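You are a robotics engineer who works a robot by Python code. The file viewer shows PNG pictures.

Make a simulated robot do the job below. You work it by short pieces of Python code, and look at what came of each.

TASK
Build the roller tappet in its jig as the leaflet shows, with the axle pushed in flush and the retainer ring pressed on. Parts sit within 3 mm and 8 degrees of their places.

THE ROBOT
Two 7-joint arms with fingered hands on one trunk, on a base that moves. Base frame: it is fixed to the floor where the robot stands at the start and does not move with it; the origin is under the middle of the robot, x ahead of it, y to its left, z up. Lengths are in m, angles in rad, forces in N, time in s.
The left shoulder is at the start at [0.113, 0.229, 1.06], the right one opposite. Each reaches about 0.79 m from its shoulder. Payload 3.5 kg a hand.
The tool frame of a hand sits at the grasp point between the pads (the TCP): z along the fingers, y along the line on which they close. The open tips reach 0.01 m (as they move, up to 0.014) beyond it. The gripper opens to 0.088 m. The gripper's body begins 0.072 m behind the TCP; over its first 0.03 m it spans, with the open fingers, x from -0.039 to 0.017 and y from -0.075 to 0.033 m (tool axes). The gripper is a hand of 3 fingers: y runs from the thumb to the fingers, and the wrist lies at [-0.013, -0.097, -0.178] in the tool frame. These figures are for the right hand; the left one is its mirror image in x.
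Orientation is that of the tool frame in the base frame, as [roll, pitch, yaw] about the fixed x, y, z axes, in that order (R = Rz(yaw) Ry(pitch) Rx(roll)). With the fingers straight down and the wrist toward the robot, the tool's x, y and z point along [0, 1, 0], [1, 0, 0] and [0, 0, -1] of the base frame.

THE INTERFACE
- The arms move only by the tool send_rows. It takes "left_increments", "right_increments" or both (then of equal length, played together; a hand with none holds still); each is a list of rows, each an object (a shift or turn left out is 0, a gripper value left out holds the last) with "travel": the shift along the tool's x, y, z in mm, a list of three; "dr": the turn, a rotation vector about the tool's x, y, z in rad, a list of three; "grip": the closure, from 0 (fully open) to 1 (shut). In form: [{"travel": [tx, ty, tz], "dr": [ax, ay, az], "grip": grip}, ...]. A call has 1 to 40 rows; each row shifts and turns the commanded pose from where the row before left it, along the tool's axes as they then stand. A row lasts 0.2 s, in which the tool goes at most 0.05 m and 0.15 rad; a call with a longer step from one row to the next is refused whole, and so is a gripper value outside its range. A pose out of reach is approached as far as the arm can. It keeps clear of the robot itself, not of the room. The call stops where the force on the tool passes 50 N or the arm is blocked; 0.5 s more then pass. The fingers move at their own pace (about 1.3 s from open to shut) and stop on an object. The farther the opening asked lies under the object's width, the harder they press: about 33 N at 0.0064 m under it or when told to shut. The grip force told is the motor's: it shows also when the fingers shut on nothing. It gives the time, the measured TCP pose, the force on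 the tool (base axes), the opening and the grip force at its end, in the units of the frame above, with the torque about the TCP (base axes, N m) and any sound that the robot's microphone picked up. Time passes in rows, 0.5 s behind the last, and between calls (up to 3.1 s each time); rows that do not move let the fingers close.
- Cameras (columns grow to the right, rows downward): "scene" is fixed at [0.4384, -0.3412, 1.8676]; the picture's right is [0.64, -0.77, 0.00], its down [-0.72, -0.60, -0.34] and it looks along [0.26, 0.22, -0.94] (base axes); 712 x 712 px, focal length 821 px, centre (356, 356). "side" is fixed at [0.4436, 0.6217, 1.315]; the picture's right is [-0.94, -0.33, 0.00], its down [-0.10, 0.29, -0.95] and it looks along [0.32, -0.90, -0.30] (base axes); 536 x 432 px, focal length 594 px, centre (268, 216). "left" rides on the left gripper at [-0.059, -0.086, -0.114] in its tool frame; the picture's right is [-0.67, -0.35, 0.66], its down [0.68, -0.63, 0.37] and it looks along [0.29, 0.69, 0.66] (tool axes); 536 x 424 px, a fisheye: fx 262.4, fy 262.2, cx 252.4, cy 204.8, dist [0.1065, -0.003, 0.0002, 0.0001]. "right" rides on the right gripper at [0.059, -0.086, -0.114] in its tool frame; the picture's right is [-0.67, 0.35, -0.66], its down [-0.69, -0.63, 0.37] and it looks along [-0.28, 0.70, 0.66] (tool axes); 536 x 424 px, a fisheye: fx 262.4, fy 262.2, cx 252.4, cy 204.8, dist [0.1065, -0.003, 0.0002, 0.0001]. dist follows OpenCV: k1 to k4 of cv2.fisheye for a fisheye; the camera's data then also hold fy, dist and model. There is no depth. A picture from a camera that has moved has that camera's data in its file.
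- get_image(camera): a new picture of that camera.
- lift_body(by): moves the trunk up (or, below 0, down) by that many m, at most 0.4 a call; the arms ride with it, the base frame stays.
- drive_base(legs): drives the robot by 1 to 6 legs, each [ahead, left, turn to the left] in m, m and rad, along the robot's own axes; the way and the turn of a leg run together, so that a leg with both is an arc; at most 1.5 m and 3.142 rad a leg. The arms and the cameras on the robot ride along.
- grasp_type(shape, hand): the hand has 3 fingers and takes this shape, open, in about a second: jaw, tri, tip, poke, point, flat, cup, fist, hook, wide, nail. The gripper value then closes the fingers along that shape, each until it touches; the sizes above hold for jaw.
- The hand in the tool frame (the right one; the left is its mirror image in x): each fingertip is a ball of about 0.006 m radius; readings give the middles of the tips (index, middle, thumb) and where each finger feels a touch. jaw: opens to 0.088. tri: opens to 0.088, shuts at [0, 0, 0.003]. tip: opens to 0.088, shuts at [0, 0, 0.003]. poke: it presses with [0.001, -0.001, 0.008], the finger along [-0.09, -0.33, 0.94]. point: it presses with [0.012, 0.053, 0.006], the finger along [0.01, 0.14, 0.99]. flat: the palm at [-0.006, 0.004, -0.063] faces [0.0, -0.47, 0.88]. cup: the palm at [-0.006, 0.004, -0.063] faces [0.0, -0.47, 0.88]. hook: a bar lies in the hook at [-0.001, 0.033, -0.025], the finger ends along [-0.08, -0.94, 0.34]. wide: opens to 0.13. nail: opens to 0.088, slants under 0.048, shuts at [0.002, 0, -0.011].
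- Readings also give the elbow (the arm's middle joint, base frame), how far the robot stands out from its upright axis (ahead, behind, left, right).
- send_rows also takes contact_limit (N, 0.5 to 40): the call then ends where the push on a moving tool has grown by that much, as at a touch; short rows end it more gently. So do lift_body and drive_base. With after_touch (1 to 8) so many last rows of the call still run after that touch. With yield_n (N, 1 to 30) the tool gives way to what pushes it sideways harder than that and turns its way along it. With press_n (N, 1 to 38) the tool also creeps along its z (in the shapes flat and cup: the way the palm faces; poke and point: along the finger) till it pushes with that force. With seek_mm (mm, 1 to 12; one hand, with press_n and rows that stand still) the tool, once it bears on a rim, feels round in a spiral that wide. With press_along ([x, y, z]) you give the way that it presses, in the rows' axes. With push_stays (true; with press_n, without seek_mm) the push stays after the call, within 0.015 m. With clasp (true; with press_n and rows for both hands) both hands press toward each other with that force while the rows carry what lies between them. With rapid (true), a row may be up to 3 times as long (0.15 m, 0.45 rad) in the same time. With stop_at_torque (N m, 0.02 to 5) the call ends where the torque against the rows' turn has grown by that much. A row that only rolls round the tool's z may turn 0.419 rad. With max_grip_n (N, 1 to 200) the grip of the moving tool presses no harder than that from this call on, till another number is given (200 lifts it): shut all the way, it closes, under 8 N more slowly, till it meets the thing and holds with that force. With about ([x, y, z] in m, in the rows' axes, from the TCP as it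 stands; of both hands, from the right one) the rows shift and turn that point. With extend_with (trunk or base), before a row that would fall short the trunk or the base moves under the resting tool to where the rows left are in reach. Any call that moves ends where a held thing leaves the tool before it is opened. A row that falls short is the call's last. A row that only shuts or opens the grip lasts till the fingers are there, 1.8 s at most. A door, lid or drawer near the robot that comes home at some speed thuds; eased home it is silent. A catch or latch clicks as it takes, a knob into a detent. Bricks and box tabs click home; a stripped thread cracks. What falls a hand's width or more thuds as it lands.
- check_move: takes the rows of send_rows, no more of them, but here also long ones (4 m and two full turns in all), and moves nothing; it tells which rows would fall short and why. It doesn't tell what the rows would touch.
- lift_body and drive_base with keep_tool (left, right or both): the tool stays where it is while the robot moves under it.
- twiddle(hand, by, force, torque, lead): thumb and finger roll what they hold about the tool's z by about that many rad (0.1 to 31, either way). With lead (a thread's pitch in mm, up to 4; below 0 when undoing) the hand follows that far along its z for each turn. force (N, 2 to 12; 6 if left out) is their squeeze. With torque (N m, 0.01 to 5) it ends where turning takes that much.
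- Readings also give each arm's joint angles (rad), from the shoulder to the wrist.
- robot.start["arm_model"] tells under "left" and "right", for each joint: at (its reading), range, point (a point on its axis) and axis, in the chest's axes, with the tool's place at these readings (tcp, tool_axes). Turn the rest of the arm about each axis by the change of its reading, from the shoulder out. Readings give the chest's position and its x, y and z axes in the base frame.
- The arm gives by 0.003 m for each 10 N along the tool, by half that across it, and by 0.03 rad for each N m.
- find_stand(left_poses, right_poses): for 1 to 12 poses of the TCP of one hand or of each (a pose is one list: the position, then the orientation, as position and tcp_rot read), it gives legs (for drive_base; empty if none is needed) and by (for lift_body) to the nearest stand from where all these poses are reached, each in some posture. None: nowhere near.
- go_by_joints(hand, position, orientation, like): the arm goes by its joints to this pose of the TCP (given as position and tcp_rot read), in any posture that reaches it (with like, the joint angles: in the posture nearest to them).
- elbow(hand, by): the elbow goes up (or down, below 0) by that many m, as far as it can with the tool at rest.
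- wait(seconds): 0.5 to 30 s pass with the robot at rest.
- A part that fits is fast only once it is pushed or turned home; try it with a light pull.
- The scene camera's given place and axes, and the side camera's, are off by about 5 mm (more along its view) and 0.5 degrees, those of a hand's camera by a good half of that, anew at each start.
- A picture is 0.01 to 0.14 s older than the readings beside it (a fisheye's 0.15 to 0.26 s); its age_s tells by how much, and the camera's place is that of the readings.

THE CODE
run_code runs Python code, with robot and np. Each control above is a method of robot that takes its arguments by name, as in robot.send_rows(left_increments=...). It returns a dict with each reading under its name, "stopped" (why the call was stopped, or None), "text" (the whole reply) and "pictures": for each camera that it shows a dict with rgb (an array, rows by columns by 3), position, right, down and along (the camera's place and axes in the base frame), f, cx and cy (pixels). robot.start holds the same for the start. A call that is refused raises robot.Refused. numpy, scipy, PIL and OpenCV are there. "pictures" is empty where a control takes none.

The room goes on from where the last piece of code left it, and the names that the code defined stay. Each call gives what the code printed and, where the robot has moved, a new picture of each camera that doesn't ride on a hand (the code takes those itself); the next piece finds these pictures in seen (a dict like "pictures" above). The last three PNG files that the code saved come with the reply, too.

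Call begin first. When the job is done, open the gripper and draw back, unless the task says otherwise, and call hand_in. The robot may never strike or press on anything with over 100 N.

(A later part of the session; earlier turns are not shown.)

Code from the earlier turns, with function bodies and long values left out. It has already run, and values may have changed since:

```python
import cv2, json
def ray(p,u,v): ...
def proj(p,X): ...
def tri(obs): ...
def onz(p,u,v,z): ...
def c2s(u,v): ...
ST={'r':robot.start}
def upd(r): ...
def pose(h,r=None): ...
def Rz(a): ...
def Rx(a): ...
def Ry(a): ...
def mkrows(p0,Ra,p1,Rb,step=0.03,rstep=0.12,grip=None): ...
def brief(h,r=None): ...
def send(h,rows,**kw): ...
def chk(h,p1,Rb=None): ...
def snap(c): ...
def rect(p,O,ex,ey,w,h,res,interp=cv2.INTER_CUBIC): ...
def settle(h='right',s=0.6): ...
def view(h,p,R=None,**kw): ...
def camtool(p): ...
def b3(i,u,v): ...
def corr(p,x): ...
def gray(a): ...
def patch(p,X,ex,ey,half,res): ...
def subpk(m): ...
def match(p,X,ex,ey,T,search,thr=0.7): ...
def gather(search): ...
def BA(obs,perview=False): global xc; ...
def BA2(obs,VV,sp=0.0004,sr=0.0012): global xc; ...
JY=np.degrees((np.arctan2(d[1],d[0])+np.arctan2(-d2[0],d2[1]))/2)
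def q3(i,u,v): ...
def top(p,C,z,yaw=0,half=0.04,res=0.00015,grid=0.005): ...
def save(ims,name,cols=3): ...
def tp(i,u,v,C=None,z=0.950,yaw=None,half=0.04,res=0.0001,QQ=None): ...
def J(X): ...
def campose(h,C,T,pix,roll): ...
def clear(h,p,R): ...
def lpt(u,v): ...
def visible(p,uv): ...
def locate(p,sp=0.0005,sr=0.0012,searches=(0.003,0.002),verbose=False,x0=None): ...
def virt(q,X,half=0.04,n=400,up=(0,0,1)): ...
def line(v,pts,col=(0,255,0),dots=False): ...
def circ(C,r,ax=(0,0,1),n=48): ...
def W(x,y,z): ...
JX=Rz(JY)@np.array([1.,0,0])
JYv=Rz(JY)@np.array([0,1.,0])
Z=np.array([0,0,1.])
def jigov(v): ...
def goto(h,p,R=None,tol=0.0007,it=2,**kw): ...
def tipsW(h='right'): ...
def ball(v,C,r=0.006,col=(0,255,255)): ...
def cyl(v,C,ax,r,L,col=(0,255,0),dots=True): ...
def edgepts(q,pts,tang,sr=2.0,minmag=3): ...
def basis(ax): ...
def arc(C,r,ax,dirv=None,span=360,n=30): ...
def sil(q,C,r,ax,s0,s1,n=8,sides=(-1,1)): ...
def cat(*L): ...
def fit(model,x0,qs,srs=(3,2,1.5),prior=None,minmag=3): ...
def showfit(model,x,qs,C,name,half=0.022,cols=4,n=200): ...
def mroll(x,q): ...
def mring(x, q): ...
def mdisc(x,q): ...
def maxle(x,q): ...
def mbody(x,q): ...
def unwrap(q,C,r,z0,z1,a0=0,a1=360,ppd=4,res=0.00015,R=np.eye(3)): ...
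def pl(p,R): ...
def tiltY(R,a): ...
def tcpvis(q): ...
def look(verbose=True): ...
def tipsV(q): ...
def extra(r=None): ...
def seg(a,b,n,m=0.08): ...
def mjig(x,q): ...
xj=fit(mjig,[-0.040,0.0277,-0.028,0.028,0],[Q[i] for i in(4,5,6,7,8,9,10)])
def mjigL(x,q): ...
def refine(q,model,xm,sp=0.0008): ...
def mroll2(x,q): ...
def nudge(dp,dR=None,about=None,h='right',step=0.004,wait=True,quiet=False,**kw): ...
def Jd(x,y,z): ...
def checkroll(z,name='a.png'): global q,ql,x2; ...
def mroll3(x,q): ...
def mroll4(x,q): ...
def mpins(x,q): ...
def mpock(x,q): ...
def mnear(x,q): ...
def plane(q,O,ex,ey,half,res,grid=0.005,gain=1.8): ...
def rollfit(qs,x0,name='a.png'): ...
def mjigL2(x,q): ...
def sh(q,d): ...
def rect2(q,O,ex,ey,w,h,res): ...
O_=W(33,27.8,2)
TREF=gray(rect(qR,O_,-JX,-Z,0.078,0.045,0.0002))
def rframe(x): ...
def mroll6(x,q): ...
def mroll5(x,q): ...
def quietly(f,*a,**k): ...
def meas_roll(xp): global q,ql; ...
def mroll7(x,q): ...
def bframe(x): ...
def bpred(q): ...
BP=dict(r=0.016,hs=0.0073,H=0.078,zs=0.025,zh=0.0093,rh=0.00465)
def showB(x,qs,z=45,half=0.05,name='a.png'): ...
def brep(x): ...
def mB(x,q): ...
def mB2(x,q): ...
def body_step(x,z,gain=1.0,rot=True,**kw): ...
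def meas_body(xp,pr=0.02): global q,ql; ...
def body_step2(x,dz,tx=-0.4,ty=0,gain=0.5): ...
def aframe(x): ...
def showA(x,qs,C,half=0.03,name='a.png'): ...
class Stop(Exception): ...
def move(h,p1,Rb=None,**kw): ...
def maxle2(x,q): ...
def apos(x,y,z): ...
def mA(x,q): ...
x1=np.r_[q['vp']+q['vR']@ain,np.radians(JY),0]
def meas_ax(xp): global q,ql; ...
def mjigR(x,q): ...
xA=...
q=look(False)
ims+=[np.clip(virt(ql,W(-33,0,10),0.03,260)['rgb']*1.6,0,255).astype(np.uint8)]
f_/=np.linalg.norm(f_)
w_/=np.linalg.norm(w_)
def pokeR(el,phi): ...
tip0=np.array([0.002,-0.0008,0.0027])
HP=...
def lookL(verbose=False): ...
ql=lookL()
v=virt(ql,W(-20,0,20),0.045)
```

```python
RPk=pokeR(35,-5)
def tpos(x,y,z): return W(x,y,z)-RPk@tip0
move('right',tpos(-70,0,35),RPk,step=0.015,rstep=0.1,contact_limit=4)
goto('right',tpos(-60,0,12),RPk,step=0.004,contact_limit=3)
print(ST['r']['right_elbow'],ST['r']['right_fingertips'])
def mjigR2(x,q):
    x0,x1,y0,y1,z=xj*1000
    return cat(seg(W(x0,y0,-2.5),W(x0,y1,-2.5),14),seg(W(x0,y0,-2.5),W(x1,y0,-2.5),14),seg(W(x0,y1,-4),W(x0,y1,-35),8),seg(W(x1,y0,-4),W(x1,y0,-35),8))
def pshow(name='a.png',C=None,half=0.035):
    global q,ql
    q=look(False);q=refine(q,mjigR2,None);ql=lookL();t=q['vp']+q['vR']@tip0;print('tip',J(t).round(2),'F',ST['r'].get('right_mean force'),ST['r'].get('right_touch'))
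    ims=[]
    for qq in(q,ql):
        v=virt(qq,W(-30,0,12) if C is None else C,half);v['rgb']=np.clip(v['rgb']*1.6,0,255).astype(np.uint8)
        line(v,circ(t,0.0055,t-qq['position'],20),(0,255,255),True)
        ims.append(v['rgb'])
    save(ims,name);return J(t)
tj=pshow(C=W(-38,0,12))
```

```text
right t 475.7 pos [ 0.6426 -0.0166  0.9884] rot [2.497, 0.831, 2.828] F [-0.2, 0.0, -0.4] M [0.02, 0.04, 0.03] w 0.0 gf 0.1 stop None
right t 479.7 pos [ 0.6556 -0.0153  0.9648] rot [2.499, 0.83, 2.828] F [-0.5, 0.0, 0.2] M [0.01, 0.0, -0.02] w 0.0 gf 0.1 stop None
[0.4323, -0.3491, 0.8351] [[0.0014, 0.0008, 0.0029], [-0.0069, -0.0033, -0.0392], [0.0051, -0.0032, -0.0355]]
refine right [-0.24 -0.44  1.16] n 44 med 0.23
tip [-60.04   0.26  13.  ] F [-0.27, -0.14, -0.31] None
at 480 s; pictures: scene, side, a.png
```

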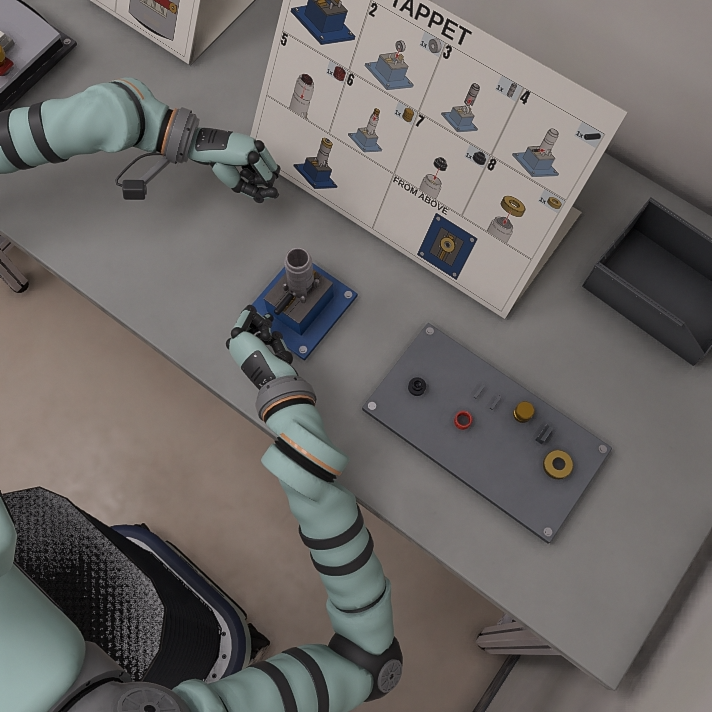

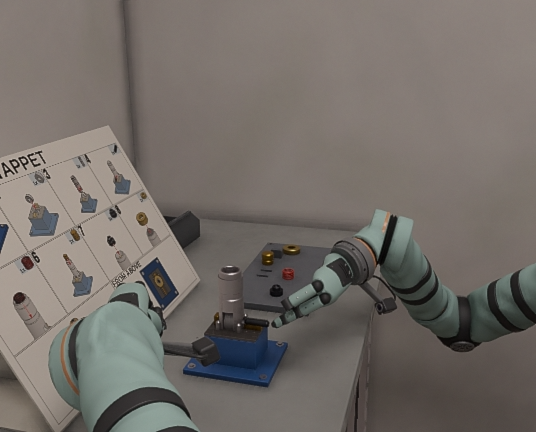

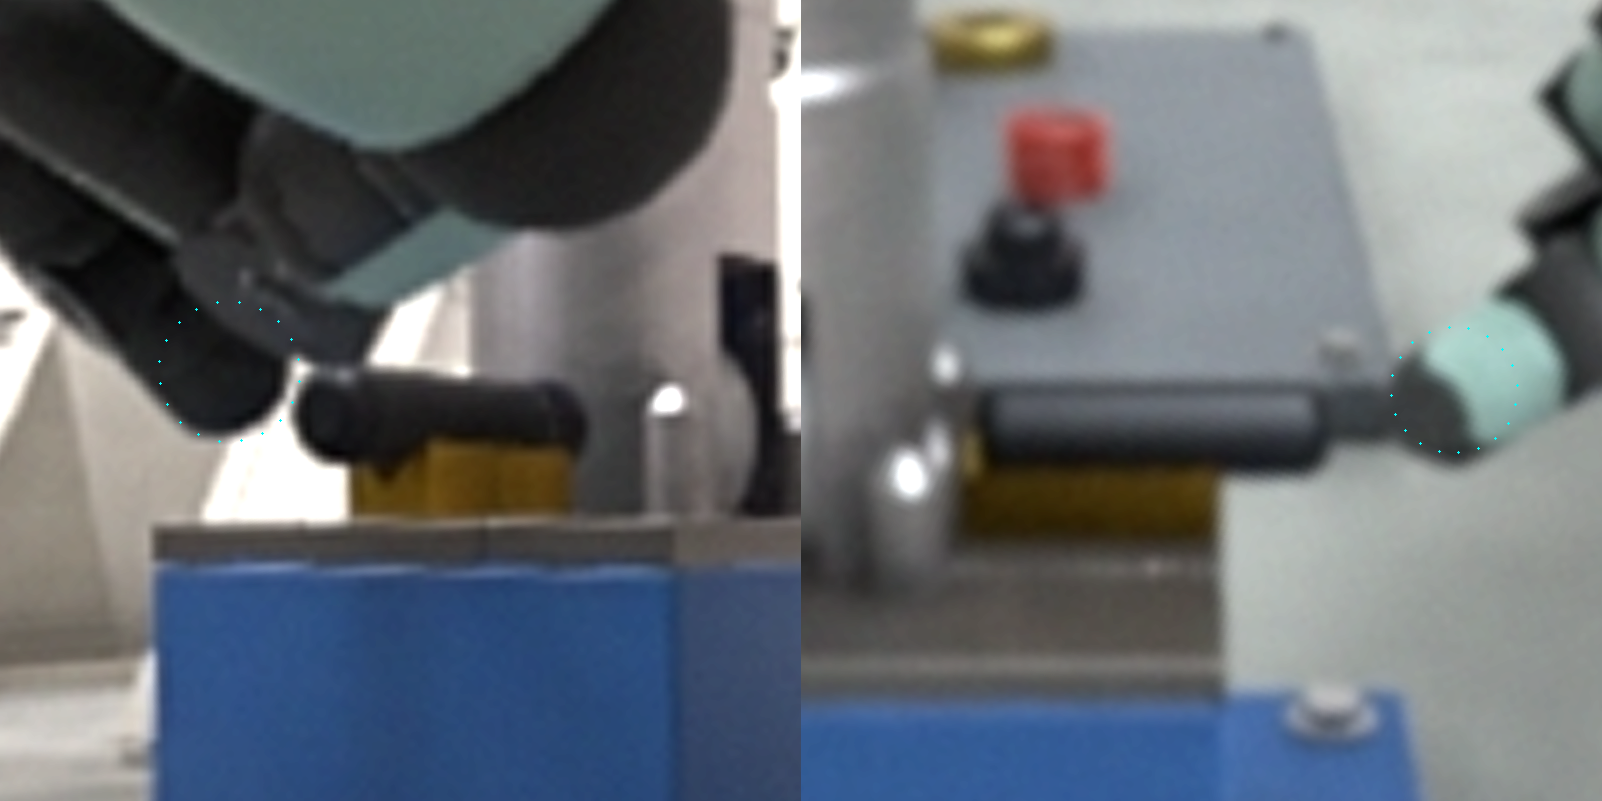

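```python
r=upd(robot.elbow(hand='right',by=0.08));print(r['right_elbow']);settle()
tj=pshow('b.png',W(-38,0,12))
nudge(Jd(4,-tj[1],11.6-tj[2]),step=0.002,quiet=True)
tj=pshow('b.png',W(-38,0,12))
nudge(Jd(9,-tj[1]*0.6,(12-tj[2])*0.6),step=0.0012,contact_limit=3)
tj=pshow()
```

```text
[0.4442, -0.4121, 0.9075]
refine right [-0.31 -0.41  1.35] n 43 med 0.21
tip [-60.02  -0.17  13.14] F [0.02, -0.04, 0.03] None
refine right [ 0.02 -0.03  1.02] n 44 med 0.21
tip [-56.18  -0.34  11.41] F [-0.33, 0.27, -0.05] None
right t 485.3 pos [ 0.6679 -0.0144  0.9643] rot [2.498, 0.829, 2.83] F [-0.1, 1.3, 0.0] M [0.01, 0.0, 0.0] w 0.0 gf 0.0 stop None
   meanF [0.01, 0.19, 0.23]
refine right [-0.69 -0.32  1.17] n 44 med 0.25
tip [-48.02  -0.14  12.25] F [0.01, 0.19, 0.23] None
at 485 s; pictures: scene, side, b.png, a.png
```

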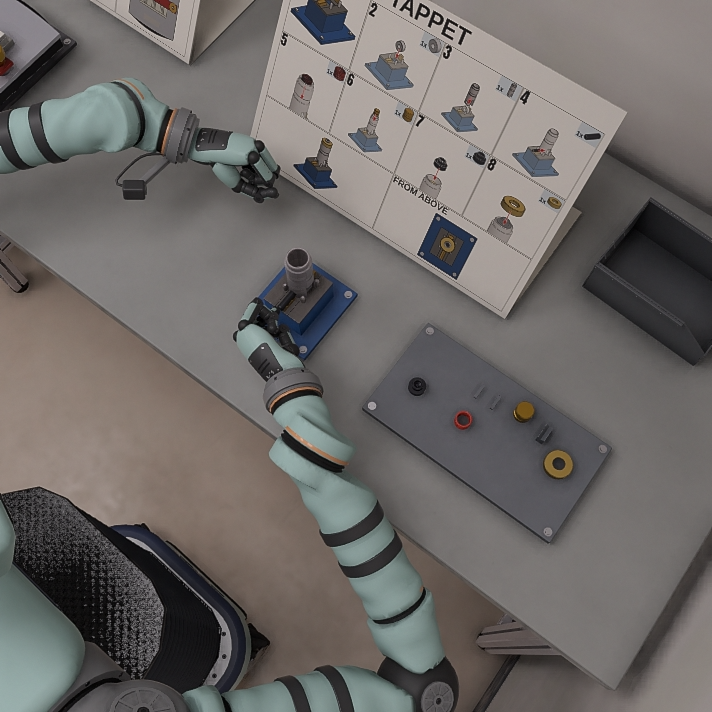

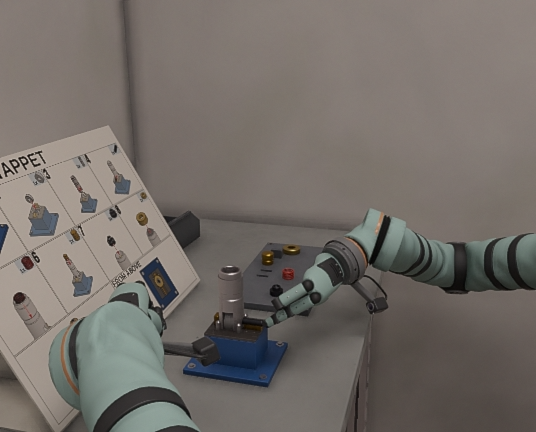

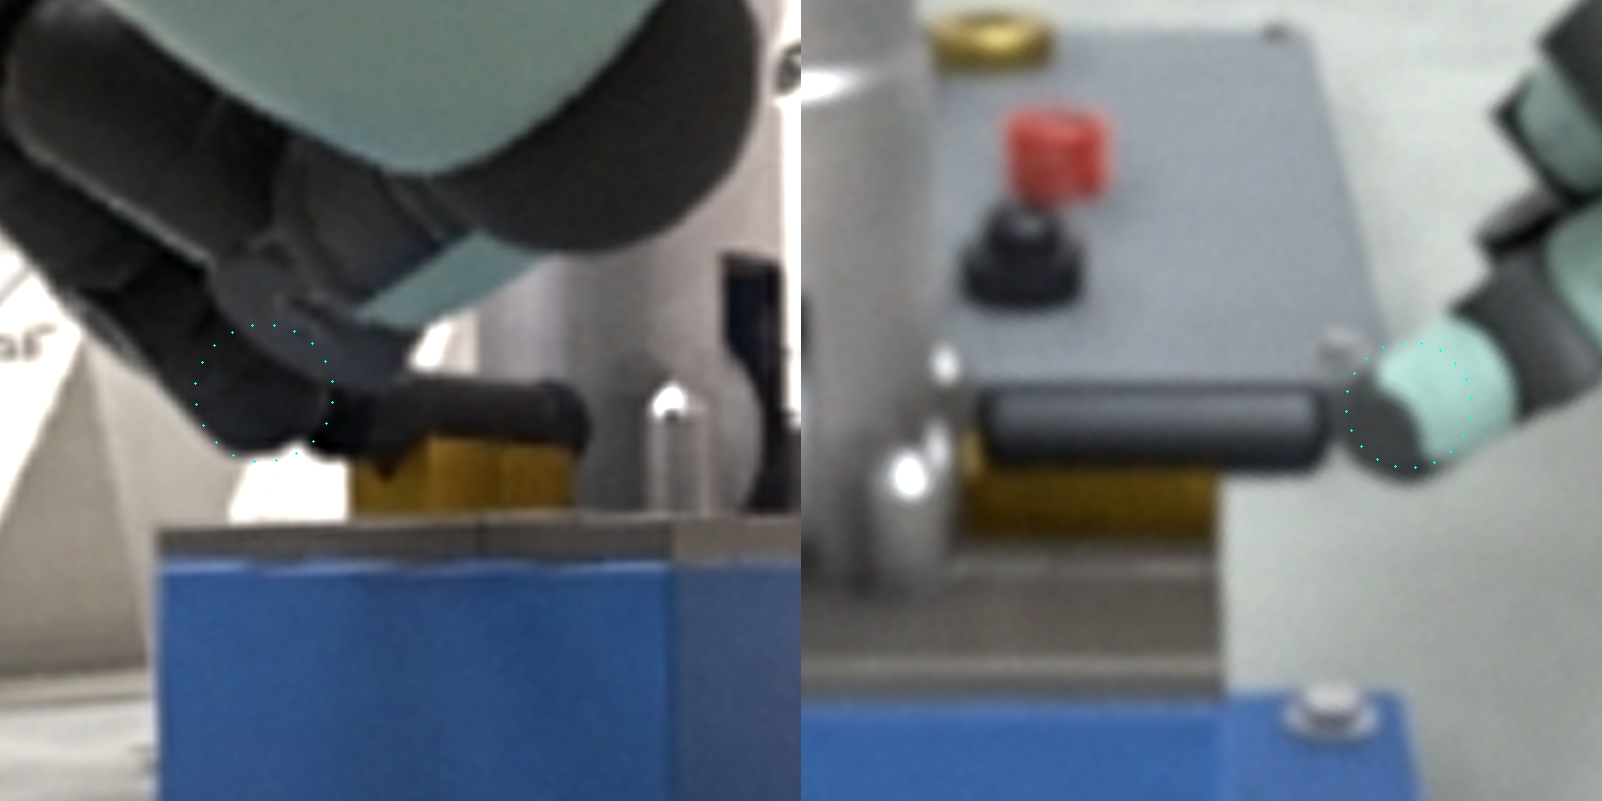

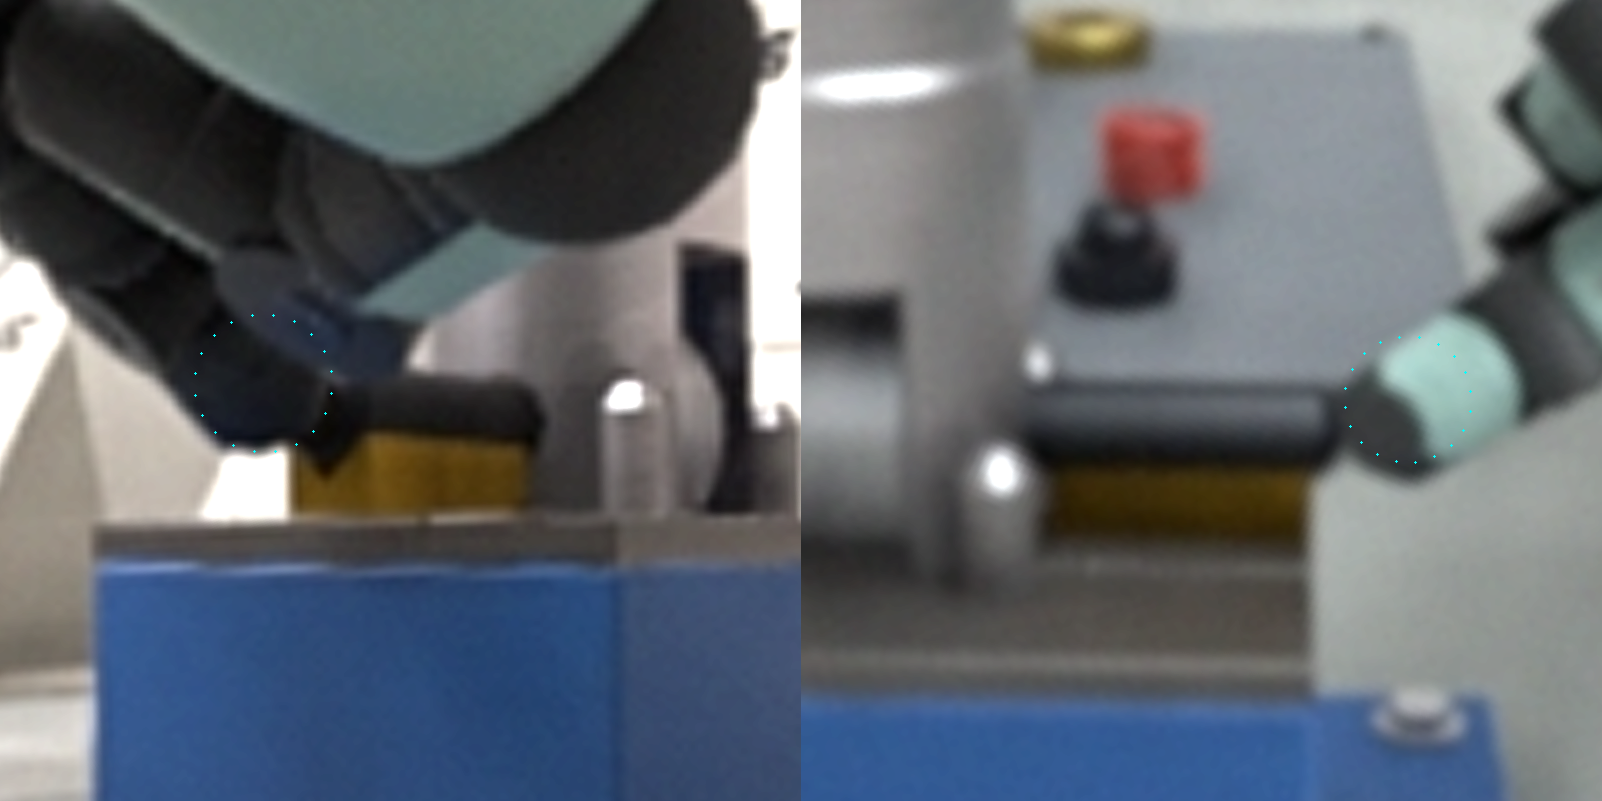

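```python
r=nudge(Jd(8,-tj[1]*0.6,(13.2-tj[2])*0.8),step=0.001,contact_limit=4);extra()
tj=pshow('b.png',W(-25,0,12))
if not r['stopped']:
    r=nudge(Jd(9,-tj[1]*0.6,(13.0-tj[2])*0.6),step=0.001,contact_limit=4);extra()
    tj=pshow('a.png',W(-20,0,12))
```

```text
right t 488.1 pos [ 0.6753 -0.015   0.9629] rot [2.492, 0.829, 2.825] F [-0.3, -0.8, 0.4] M [-0.01, 0.0, -0.05] w 0.0 gf 0.0 stop None
   meanF [0.0, -0.53, -0.02]
   right_mean force: [0.0, -0.53, -0.02]
   right_fingertips: [[0.0017, 0.0002, 0.0027], [-0.0069, -0.0033, -0.0392], [0.005, -0.0033, -0.0338]]
refine right [-0.13 -0.22  1.2 ] n 43 med 0.24
tip [-40.23  -0.27  12.58] F [0.0, -0.53, -0.02] None
right t 491.2 pos [ 0.6836 -0.015   0.9642] rot [2.492, 0.829, 2.825] F [-0.6, -1.0, 0.3] M [-0.03, 0.04, 0.0] w 0.0 gf 0.1 stop None
   meanF [0.08, 0.35, -0.32]
   right_mean force: [0.08, 0.35, -0.32]
   right_fingertips: [[0.0017, 0.0002, 0.0027], [-0.0069, -0.0033, -0.0392], [0.005, -0.0033, -0.0338]]
refine right [ 0.37 -0.16  0.95] n 43 med 0.19
tip [-31.4   -0.96  12.44] F [0.08, 0.35, -0.32] None
at 491 s; pictures: scene, side, b.png, a.png
```

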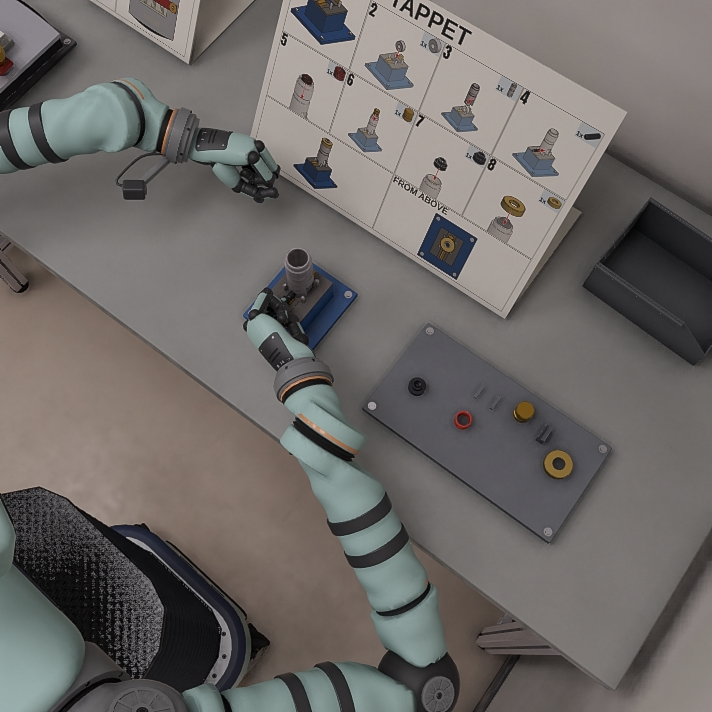

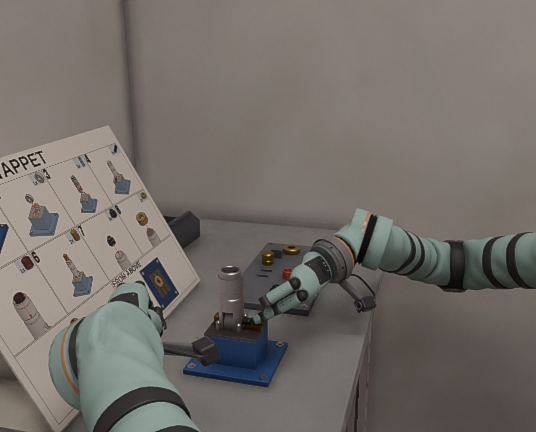

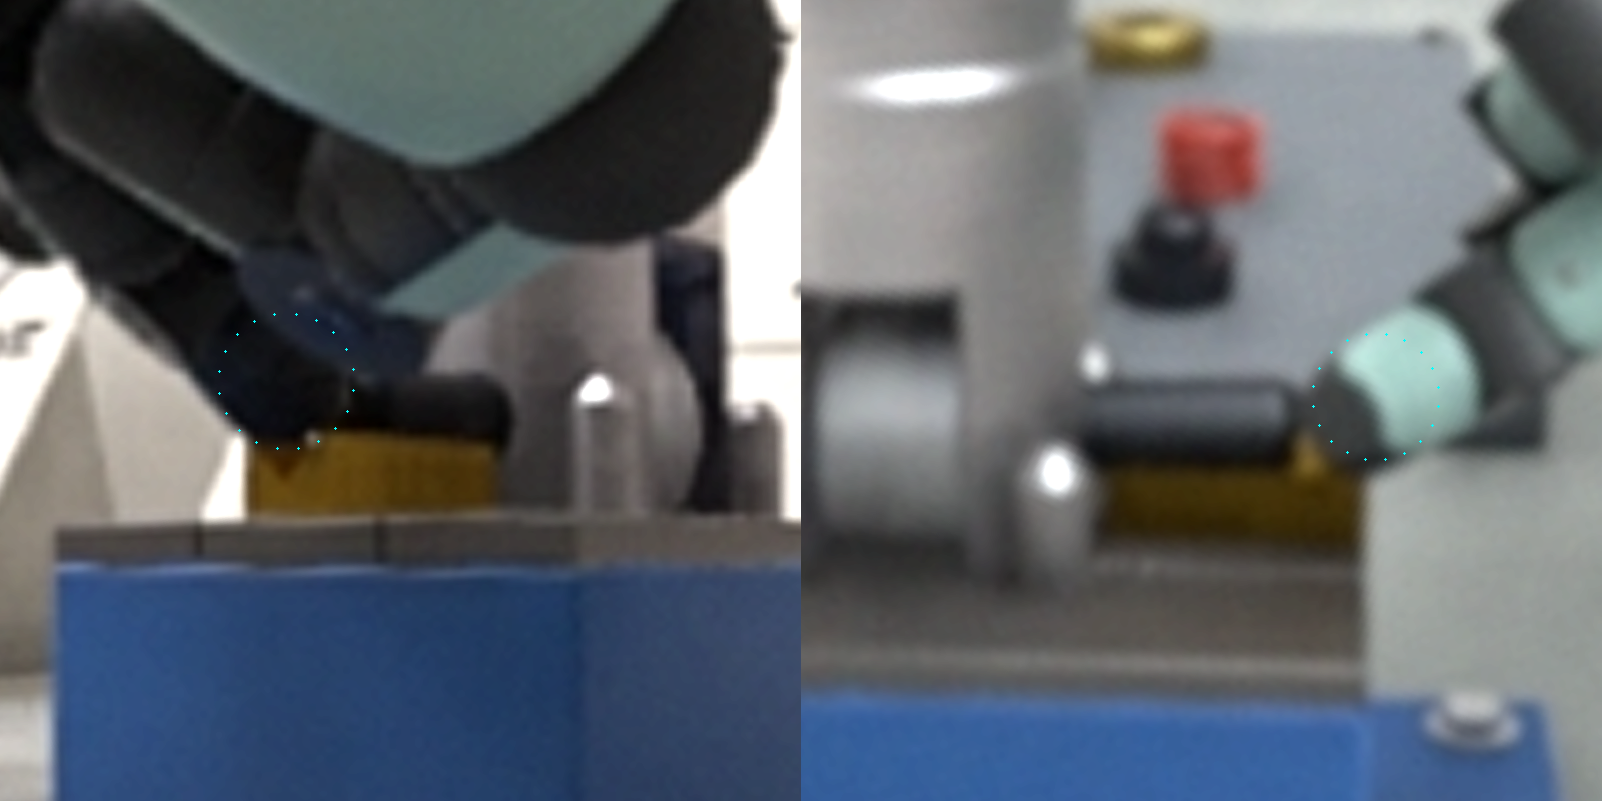

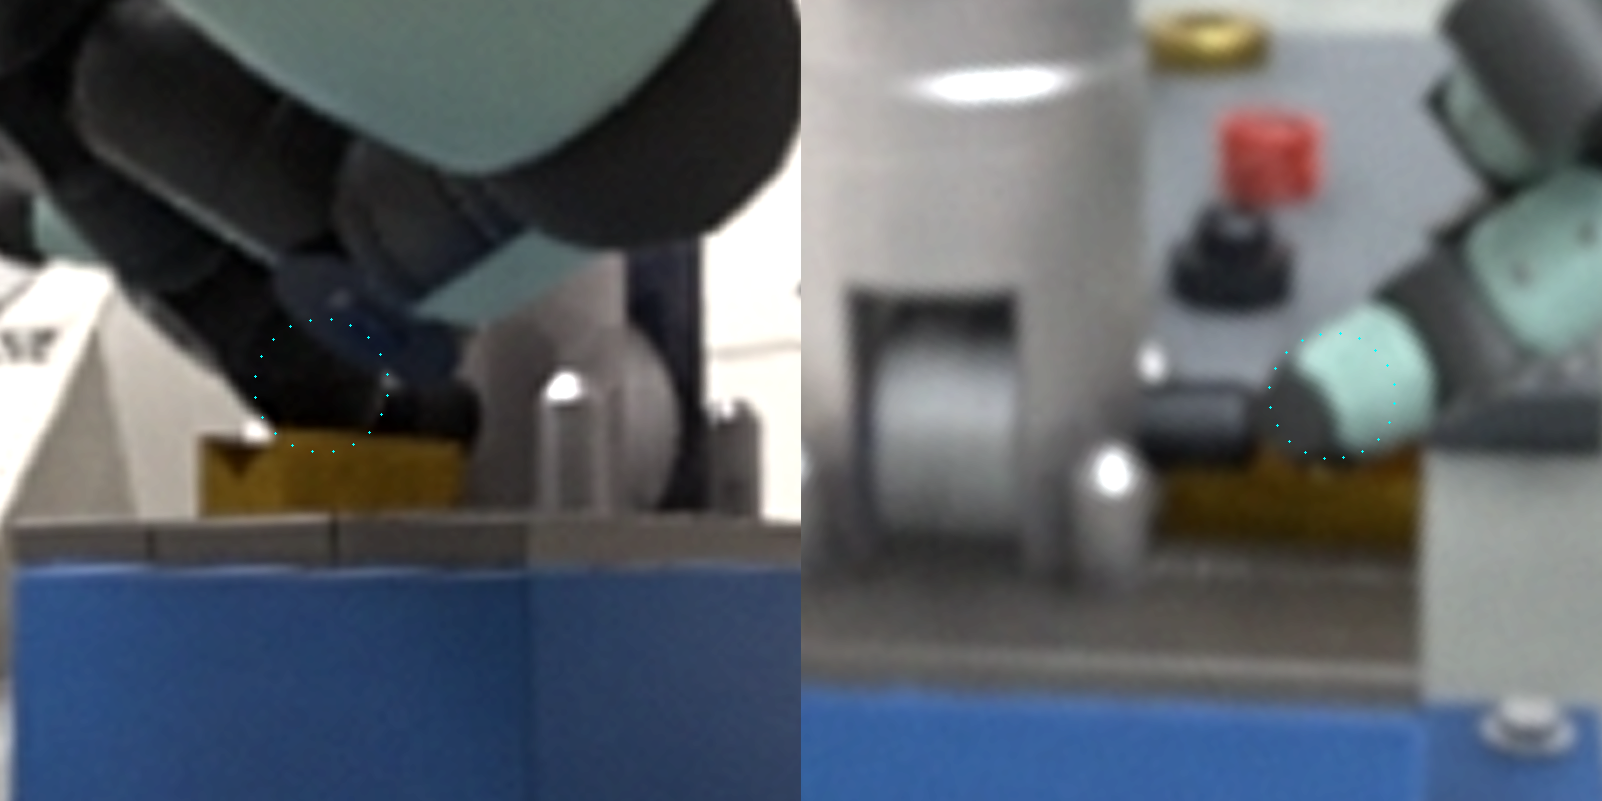

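```python
r=nudge(Jd(5,-tj[1]*0.8,(12.3-tj[2])*0.6),step=0.001,contact_limit=5);extra()
tj=pshow('b.png',W(-18,0,12))
if not r['stopped']:
    r=nudge(Jd(8,-tj[1]*0.6,(12.0-tj[2])*0.6),step=0.0007,contact_limit=5);extra()
    tj=pshow('a.png',W(-15,0,12))
```

```text
right t 493.2 pos [ 0.6892 -0.0139  0.964 ] rot [2.492, 0.829, 2.825] F [0.2, -0.2, 0.4] M [-0.03, 0.0, 0.01] w 0.0 gf 0.0 stop None
   meanF [0.13, 0.08, 0.0]
   right_mean force: [0.13, 0.08, 0.0]
   right_fingertips: [[0.0017, 0.0002, 0.0027], [-0.0069, -0.0033, -0.0392], [0.005, -0.0033, -0.0338]]
   right_touch: [[0.0042, 0.0014, 0.0063], -, -]
refine right [-0.04 -0.45  1.04] n 44 med 0.20
tip [-26.39   0.43  12.5 ] F [0.13, 0.08, 0.0] [[0.0042, 0.0014, 0.0063], None, None]
STOP stopped in row 12 (right hand): the force on the tool changed by as much as was asked; the commanded pose now lies on the row's line, as far along as the tool got
right t 497.1 pos [ 0.695  -0.0135  0.9635] rot [2.487, 0.826, 2.823] F [-3.6, 0.0, -1.7] M [-0.01, 0.0, -0.01] w 0.0 gf 0.1 stop None
   meanF [-3.68, -0.38, -1.17]
   right_mean force: [-3.68, -0.38, -1.17]
   right_fingertips: [[0.0017, 0.0011, 0.0031], [-0.0069, -0.0033, -0.0392], [0.005, -0.0033, -0.0338]]
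   right_touch: [[-0.0023, 0.003, 0.0054], -, -]
refine right [ 0.58 -0.27  0.81] n 44 med 0.22
tip [-19.67  -0.48  12.23] F [-3.68, -0.38, -1.17] [[-0.0023, 0.003, 0.0054], None, None]
at 497 s; pictures: scene, side, b.png, a.png
```

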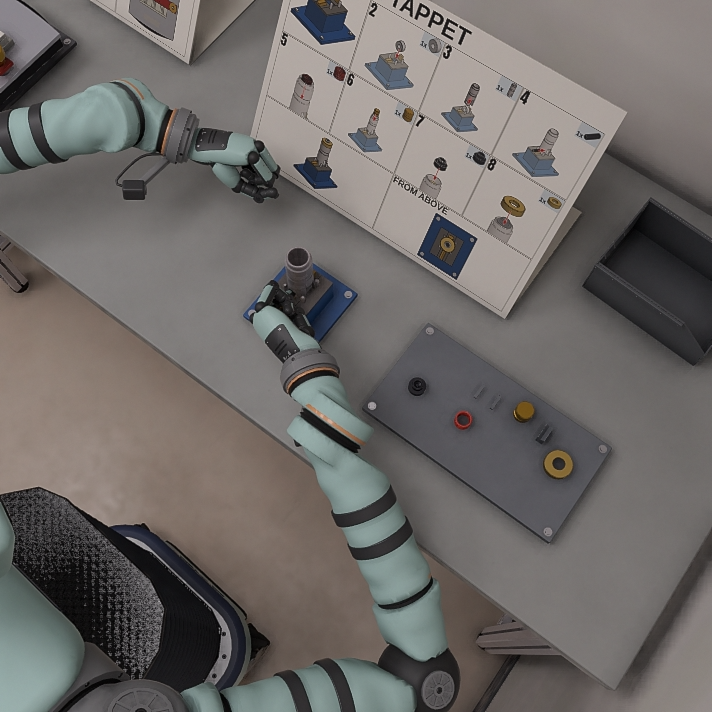

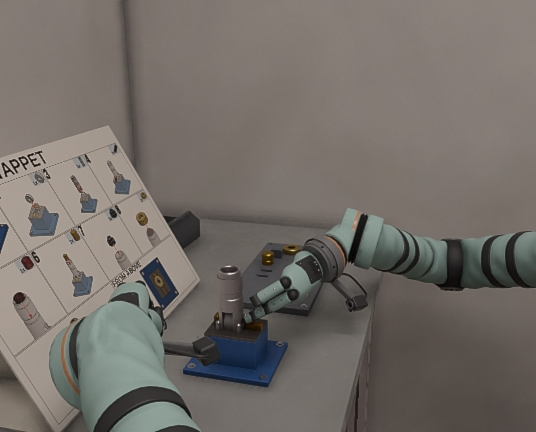

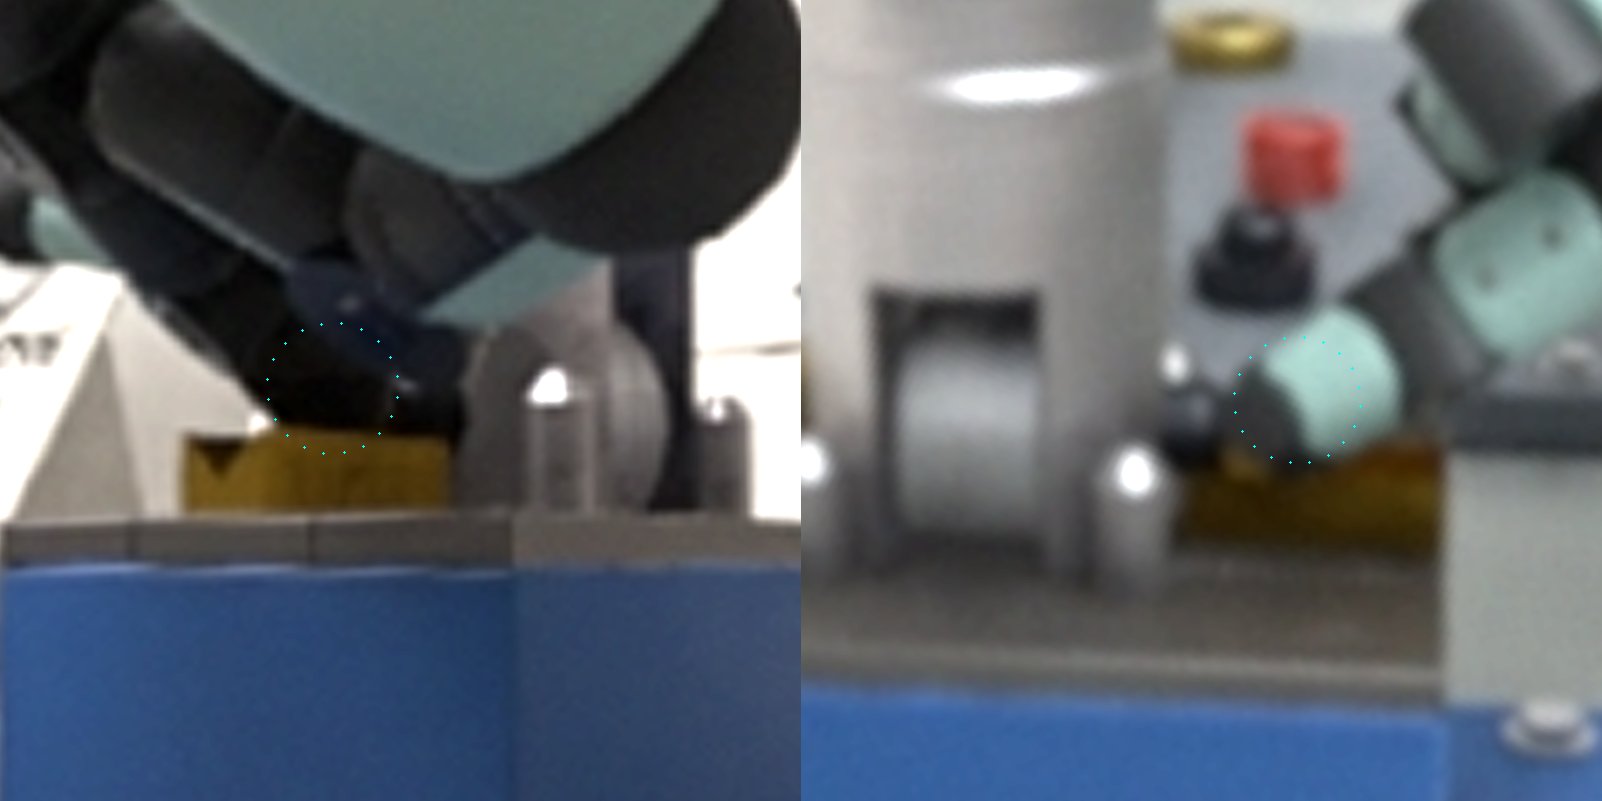

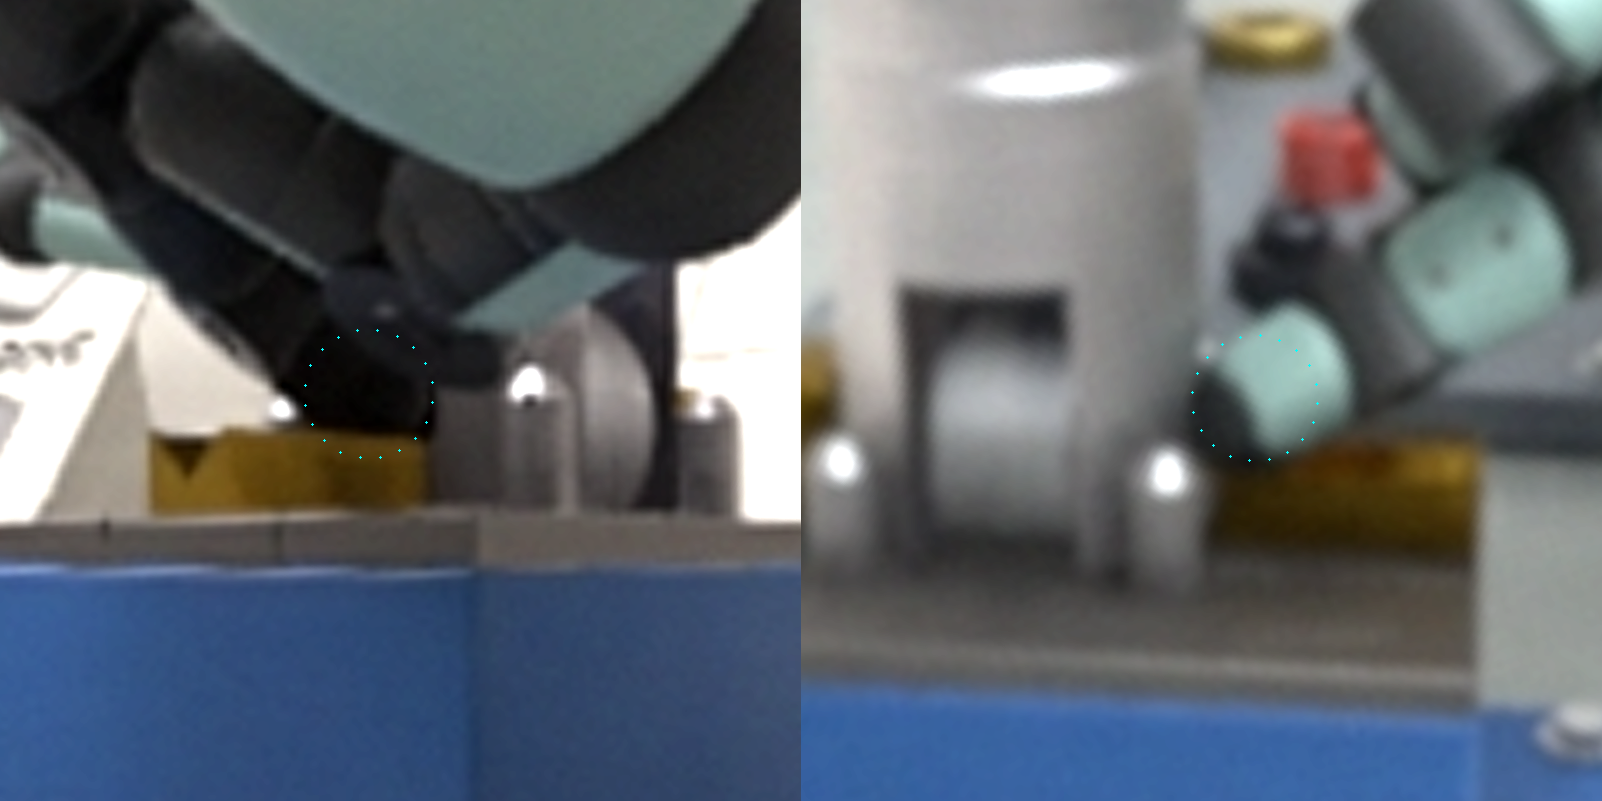

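```python
import inspect
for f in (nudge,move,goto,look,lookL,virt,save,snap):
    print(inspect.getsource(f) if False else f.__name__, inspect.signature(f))
nudge(Jd(-8,0,1),step=0.003)
extra()
nudge(Jd(-20,0,8),step=0.008)
extra()
q=look(True); ql=lookL()
ims=[virt(q,W(-10,0,15),0.04,500),virt(ql,W(-10,0,15),0.04,500)]
save(ims,'a.png',2)
```

```text
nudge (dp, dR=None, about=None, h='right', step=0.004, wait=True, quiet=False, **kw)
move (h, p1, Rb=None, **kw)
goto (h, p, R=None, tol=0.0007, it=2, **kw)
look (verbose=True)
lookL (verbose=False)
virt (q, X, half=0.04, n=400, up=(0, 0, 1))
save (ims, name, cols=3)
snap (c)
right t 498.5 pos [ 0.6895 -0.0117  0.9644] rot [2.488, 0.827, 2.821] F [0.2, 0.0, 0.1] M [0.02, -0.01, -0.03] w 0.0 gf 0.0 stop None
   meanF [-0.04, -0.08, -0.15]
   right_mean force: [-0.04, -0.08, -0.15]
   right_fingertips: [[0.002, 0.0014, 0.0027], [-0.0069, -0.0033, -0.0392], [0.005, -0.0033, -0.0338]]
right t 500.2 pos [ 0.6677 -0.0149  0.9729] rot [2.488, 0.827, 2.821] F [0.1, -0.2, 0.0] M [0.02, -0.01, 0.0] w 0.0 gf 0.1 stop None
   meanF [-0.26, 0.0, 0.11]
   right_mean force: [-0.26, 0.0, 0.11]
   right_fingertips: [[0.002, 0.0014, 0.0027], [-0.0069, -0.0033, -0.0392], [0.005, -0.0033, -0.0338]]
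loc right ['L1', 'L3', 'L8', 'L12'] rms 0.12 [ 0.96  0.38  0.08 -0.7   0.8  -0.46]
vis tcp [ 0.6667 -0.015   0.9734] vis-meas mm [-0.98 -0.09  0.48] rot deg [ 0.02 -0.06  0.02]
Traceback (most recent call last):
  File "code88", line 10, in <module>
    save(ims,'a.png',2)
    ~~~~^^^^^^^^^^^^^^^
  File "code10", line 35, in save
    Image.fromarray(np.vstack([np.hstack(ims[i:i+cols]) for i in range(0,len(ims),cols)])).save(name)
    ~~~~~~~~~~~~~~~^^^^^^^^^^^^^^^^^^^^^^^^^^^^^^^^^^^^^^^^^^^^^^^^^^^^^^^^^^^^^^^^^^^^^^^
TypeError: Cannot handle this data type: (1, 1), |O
at 500 s; pictures: scene, side
```

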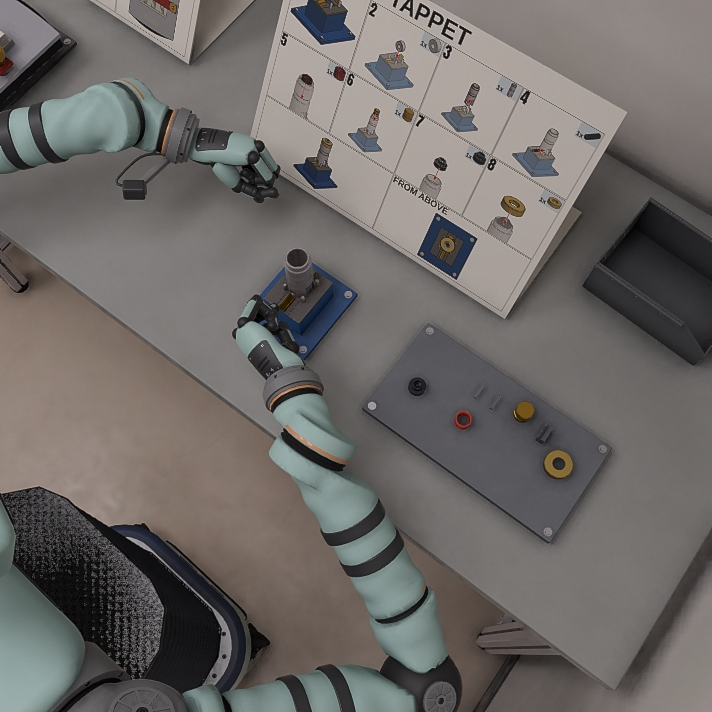

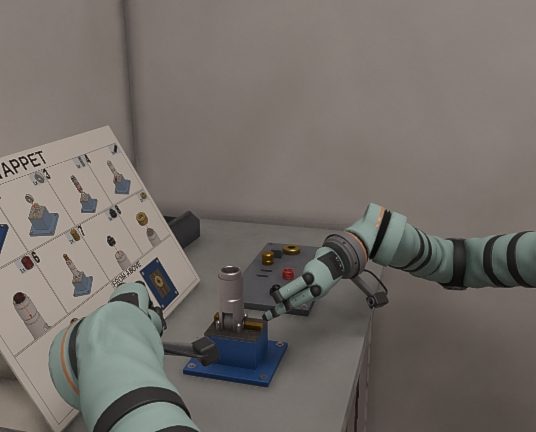

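```python
v=virt(q,W(-10,0,15),0.04,500)
print(type(v), v.keys() if isinstance(v,dict) else None)
ims=[virt(q,W(-10,0,15),0.04,600)['rgb'],virt(ql,W(-10,0,15),0.04,600)['rgb']]
save(ims,'a.png',2)
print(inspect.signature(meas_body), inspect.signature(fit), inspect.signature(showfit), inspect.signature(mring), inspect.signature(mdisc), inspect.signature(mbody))
print(BP)
```

```text
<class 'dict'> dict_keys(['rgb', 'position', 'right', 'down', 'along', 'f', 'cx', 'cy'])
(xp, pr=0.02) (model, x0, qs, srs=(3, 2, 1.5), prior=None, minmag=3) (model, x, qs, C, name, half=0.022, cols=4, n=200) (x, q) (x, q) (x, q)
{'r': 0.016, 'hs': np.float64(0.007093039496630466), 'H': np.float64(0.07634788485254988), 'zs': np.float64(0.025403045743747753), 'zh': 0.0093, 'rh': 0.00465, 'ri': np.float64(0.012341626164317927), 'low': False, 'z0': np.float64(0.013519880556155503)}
at 500 s; pictures: none, as the robot has not moved
```

View /a.png

```text
The path /a.png does not exist. Please provide a valid path.
```

```python
import os
print(os.getcwd(), os.listdir('.')[:50])
save(ims,'axle1.png',2)
```

```text
/workdir/runs/start0 ['now.json', '.link', '.new', 'a.png', '.mark', 'c.png', '.shown', 'printed.txt', 'pics', 'b.png']
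at 500 s; pictures: none, as the robot has not moved
```

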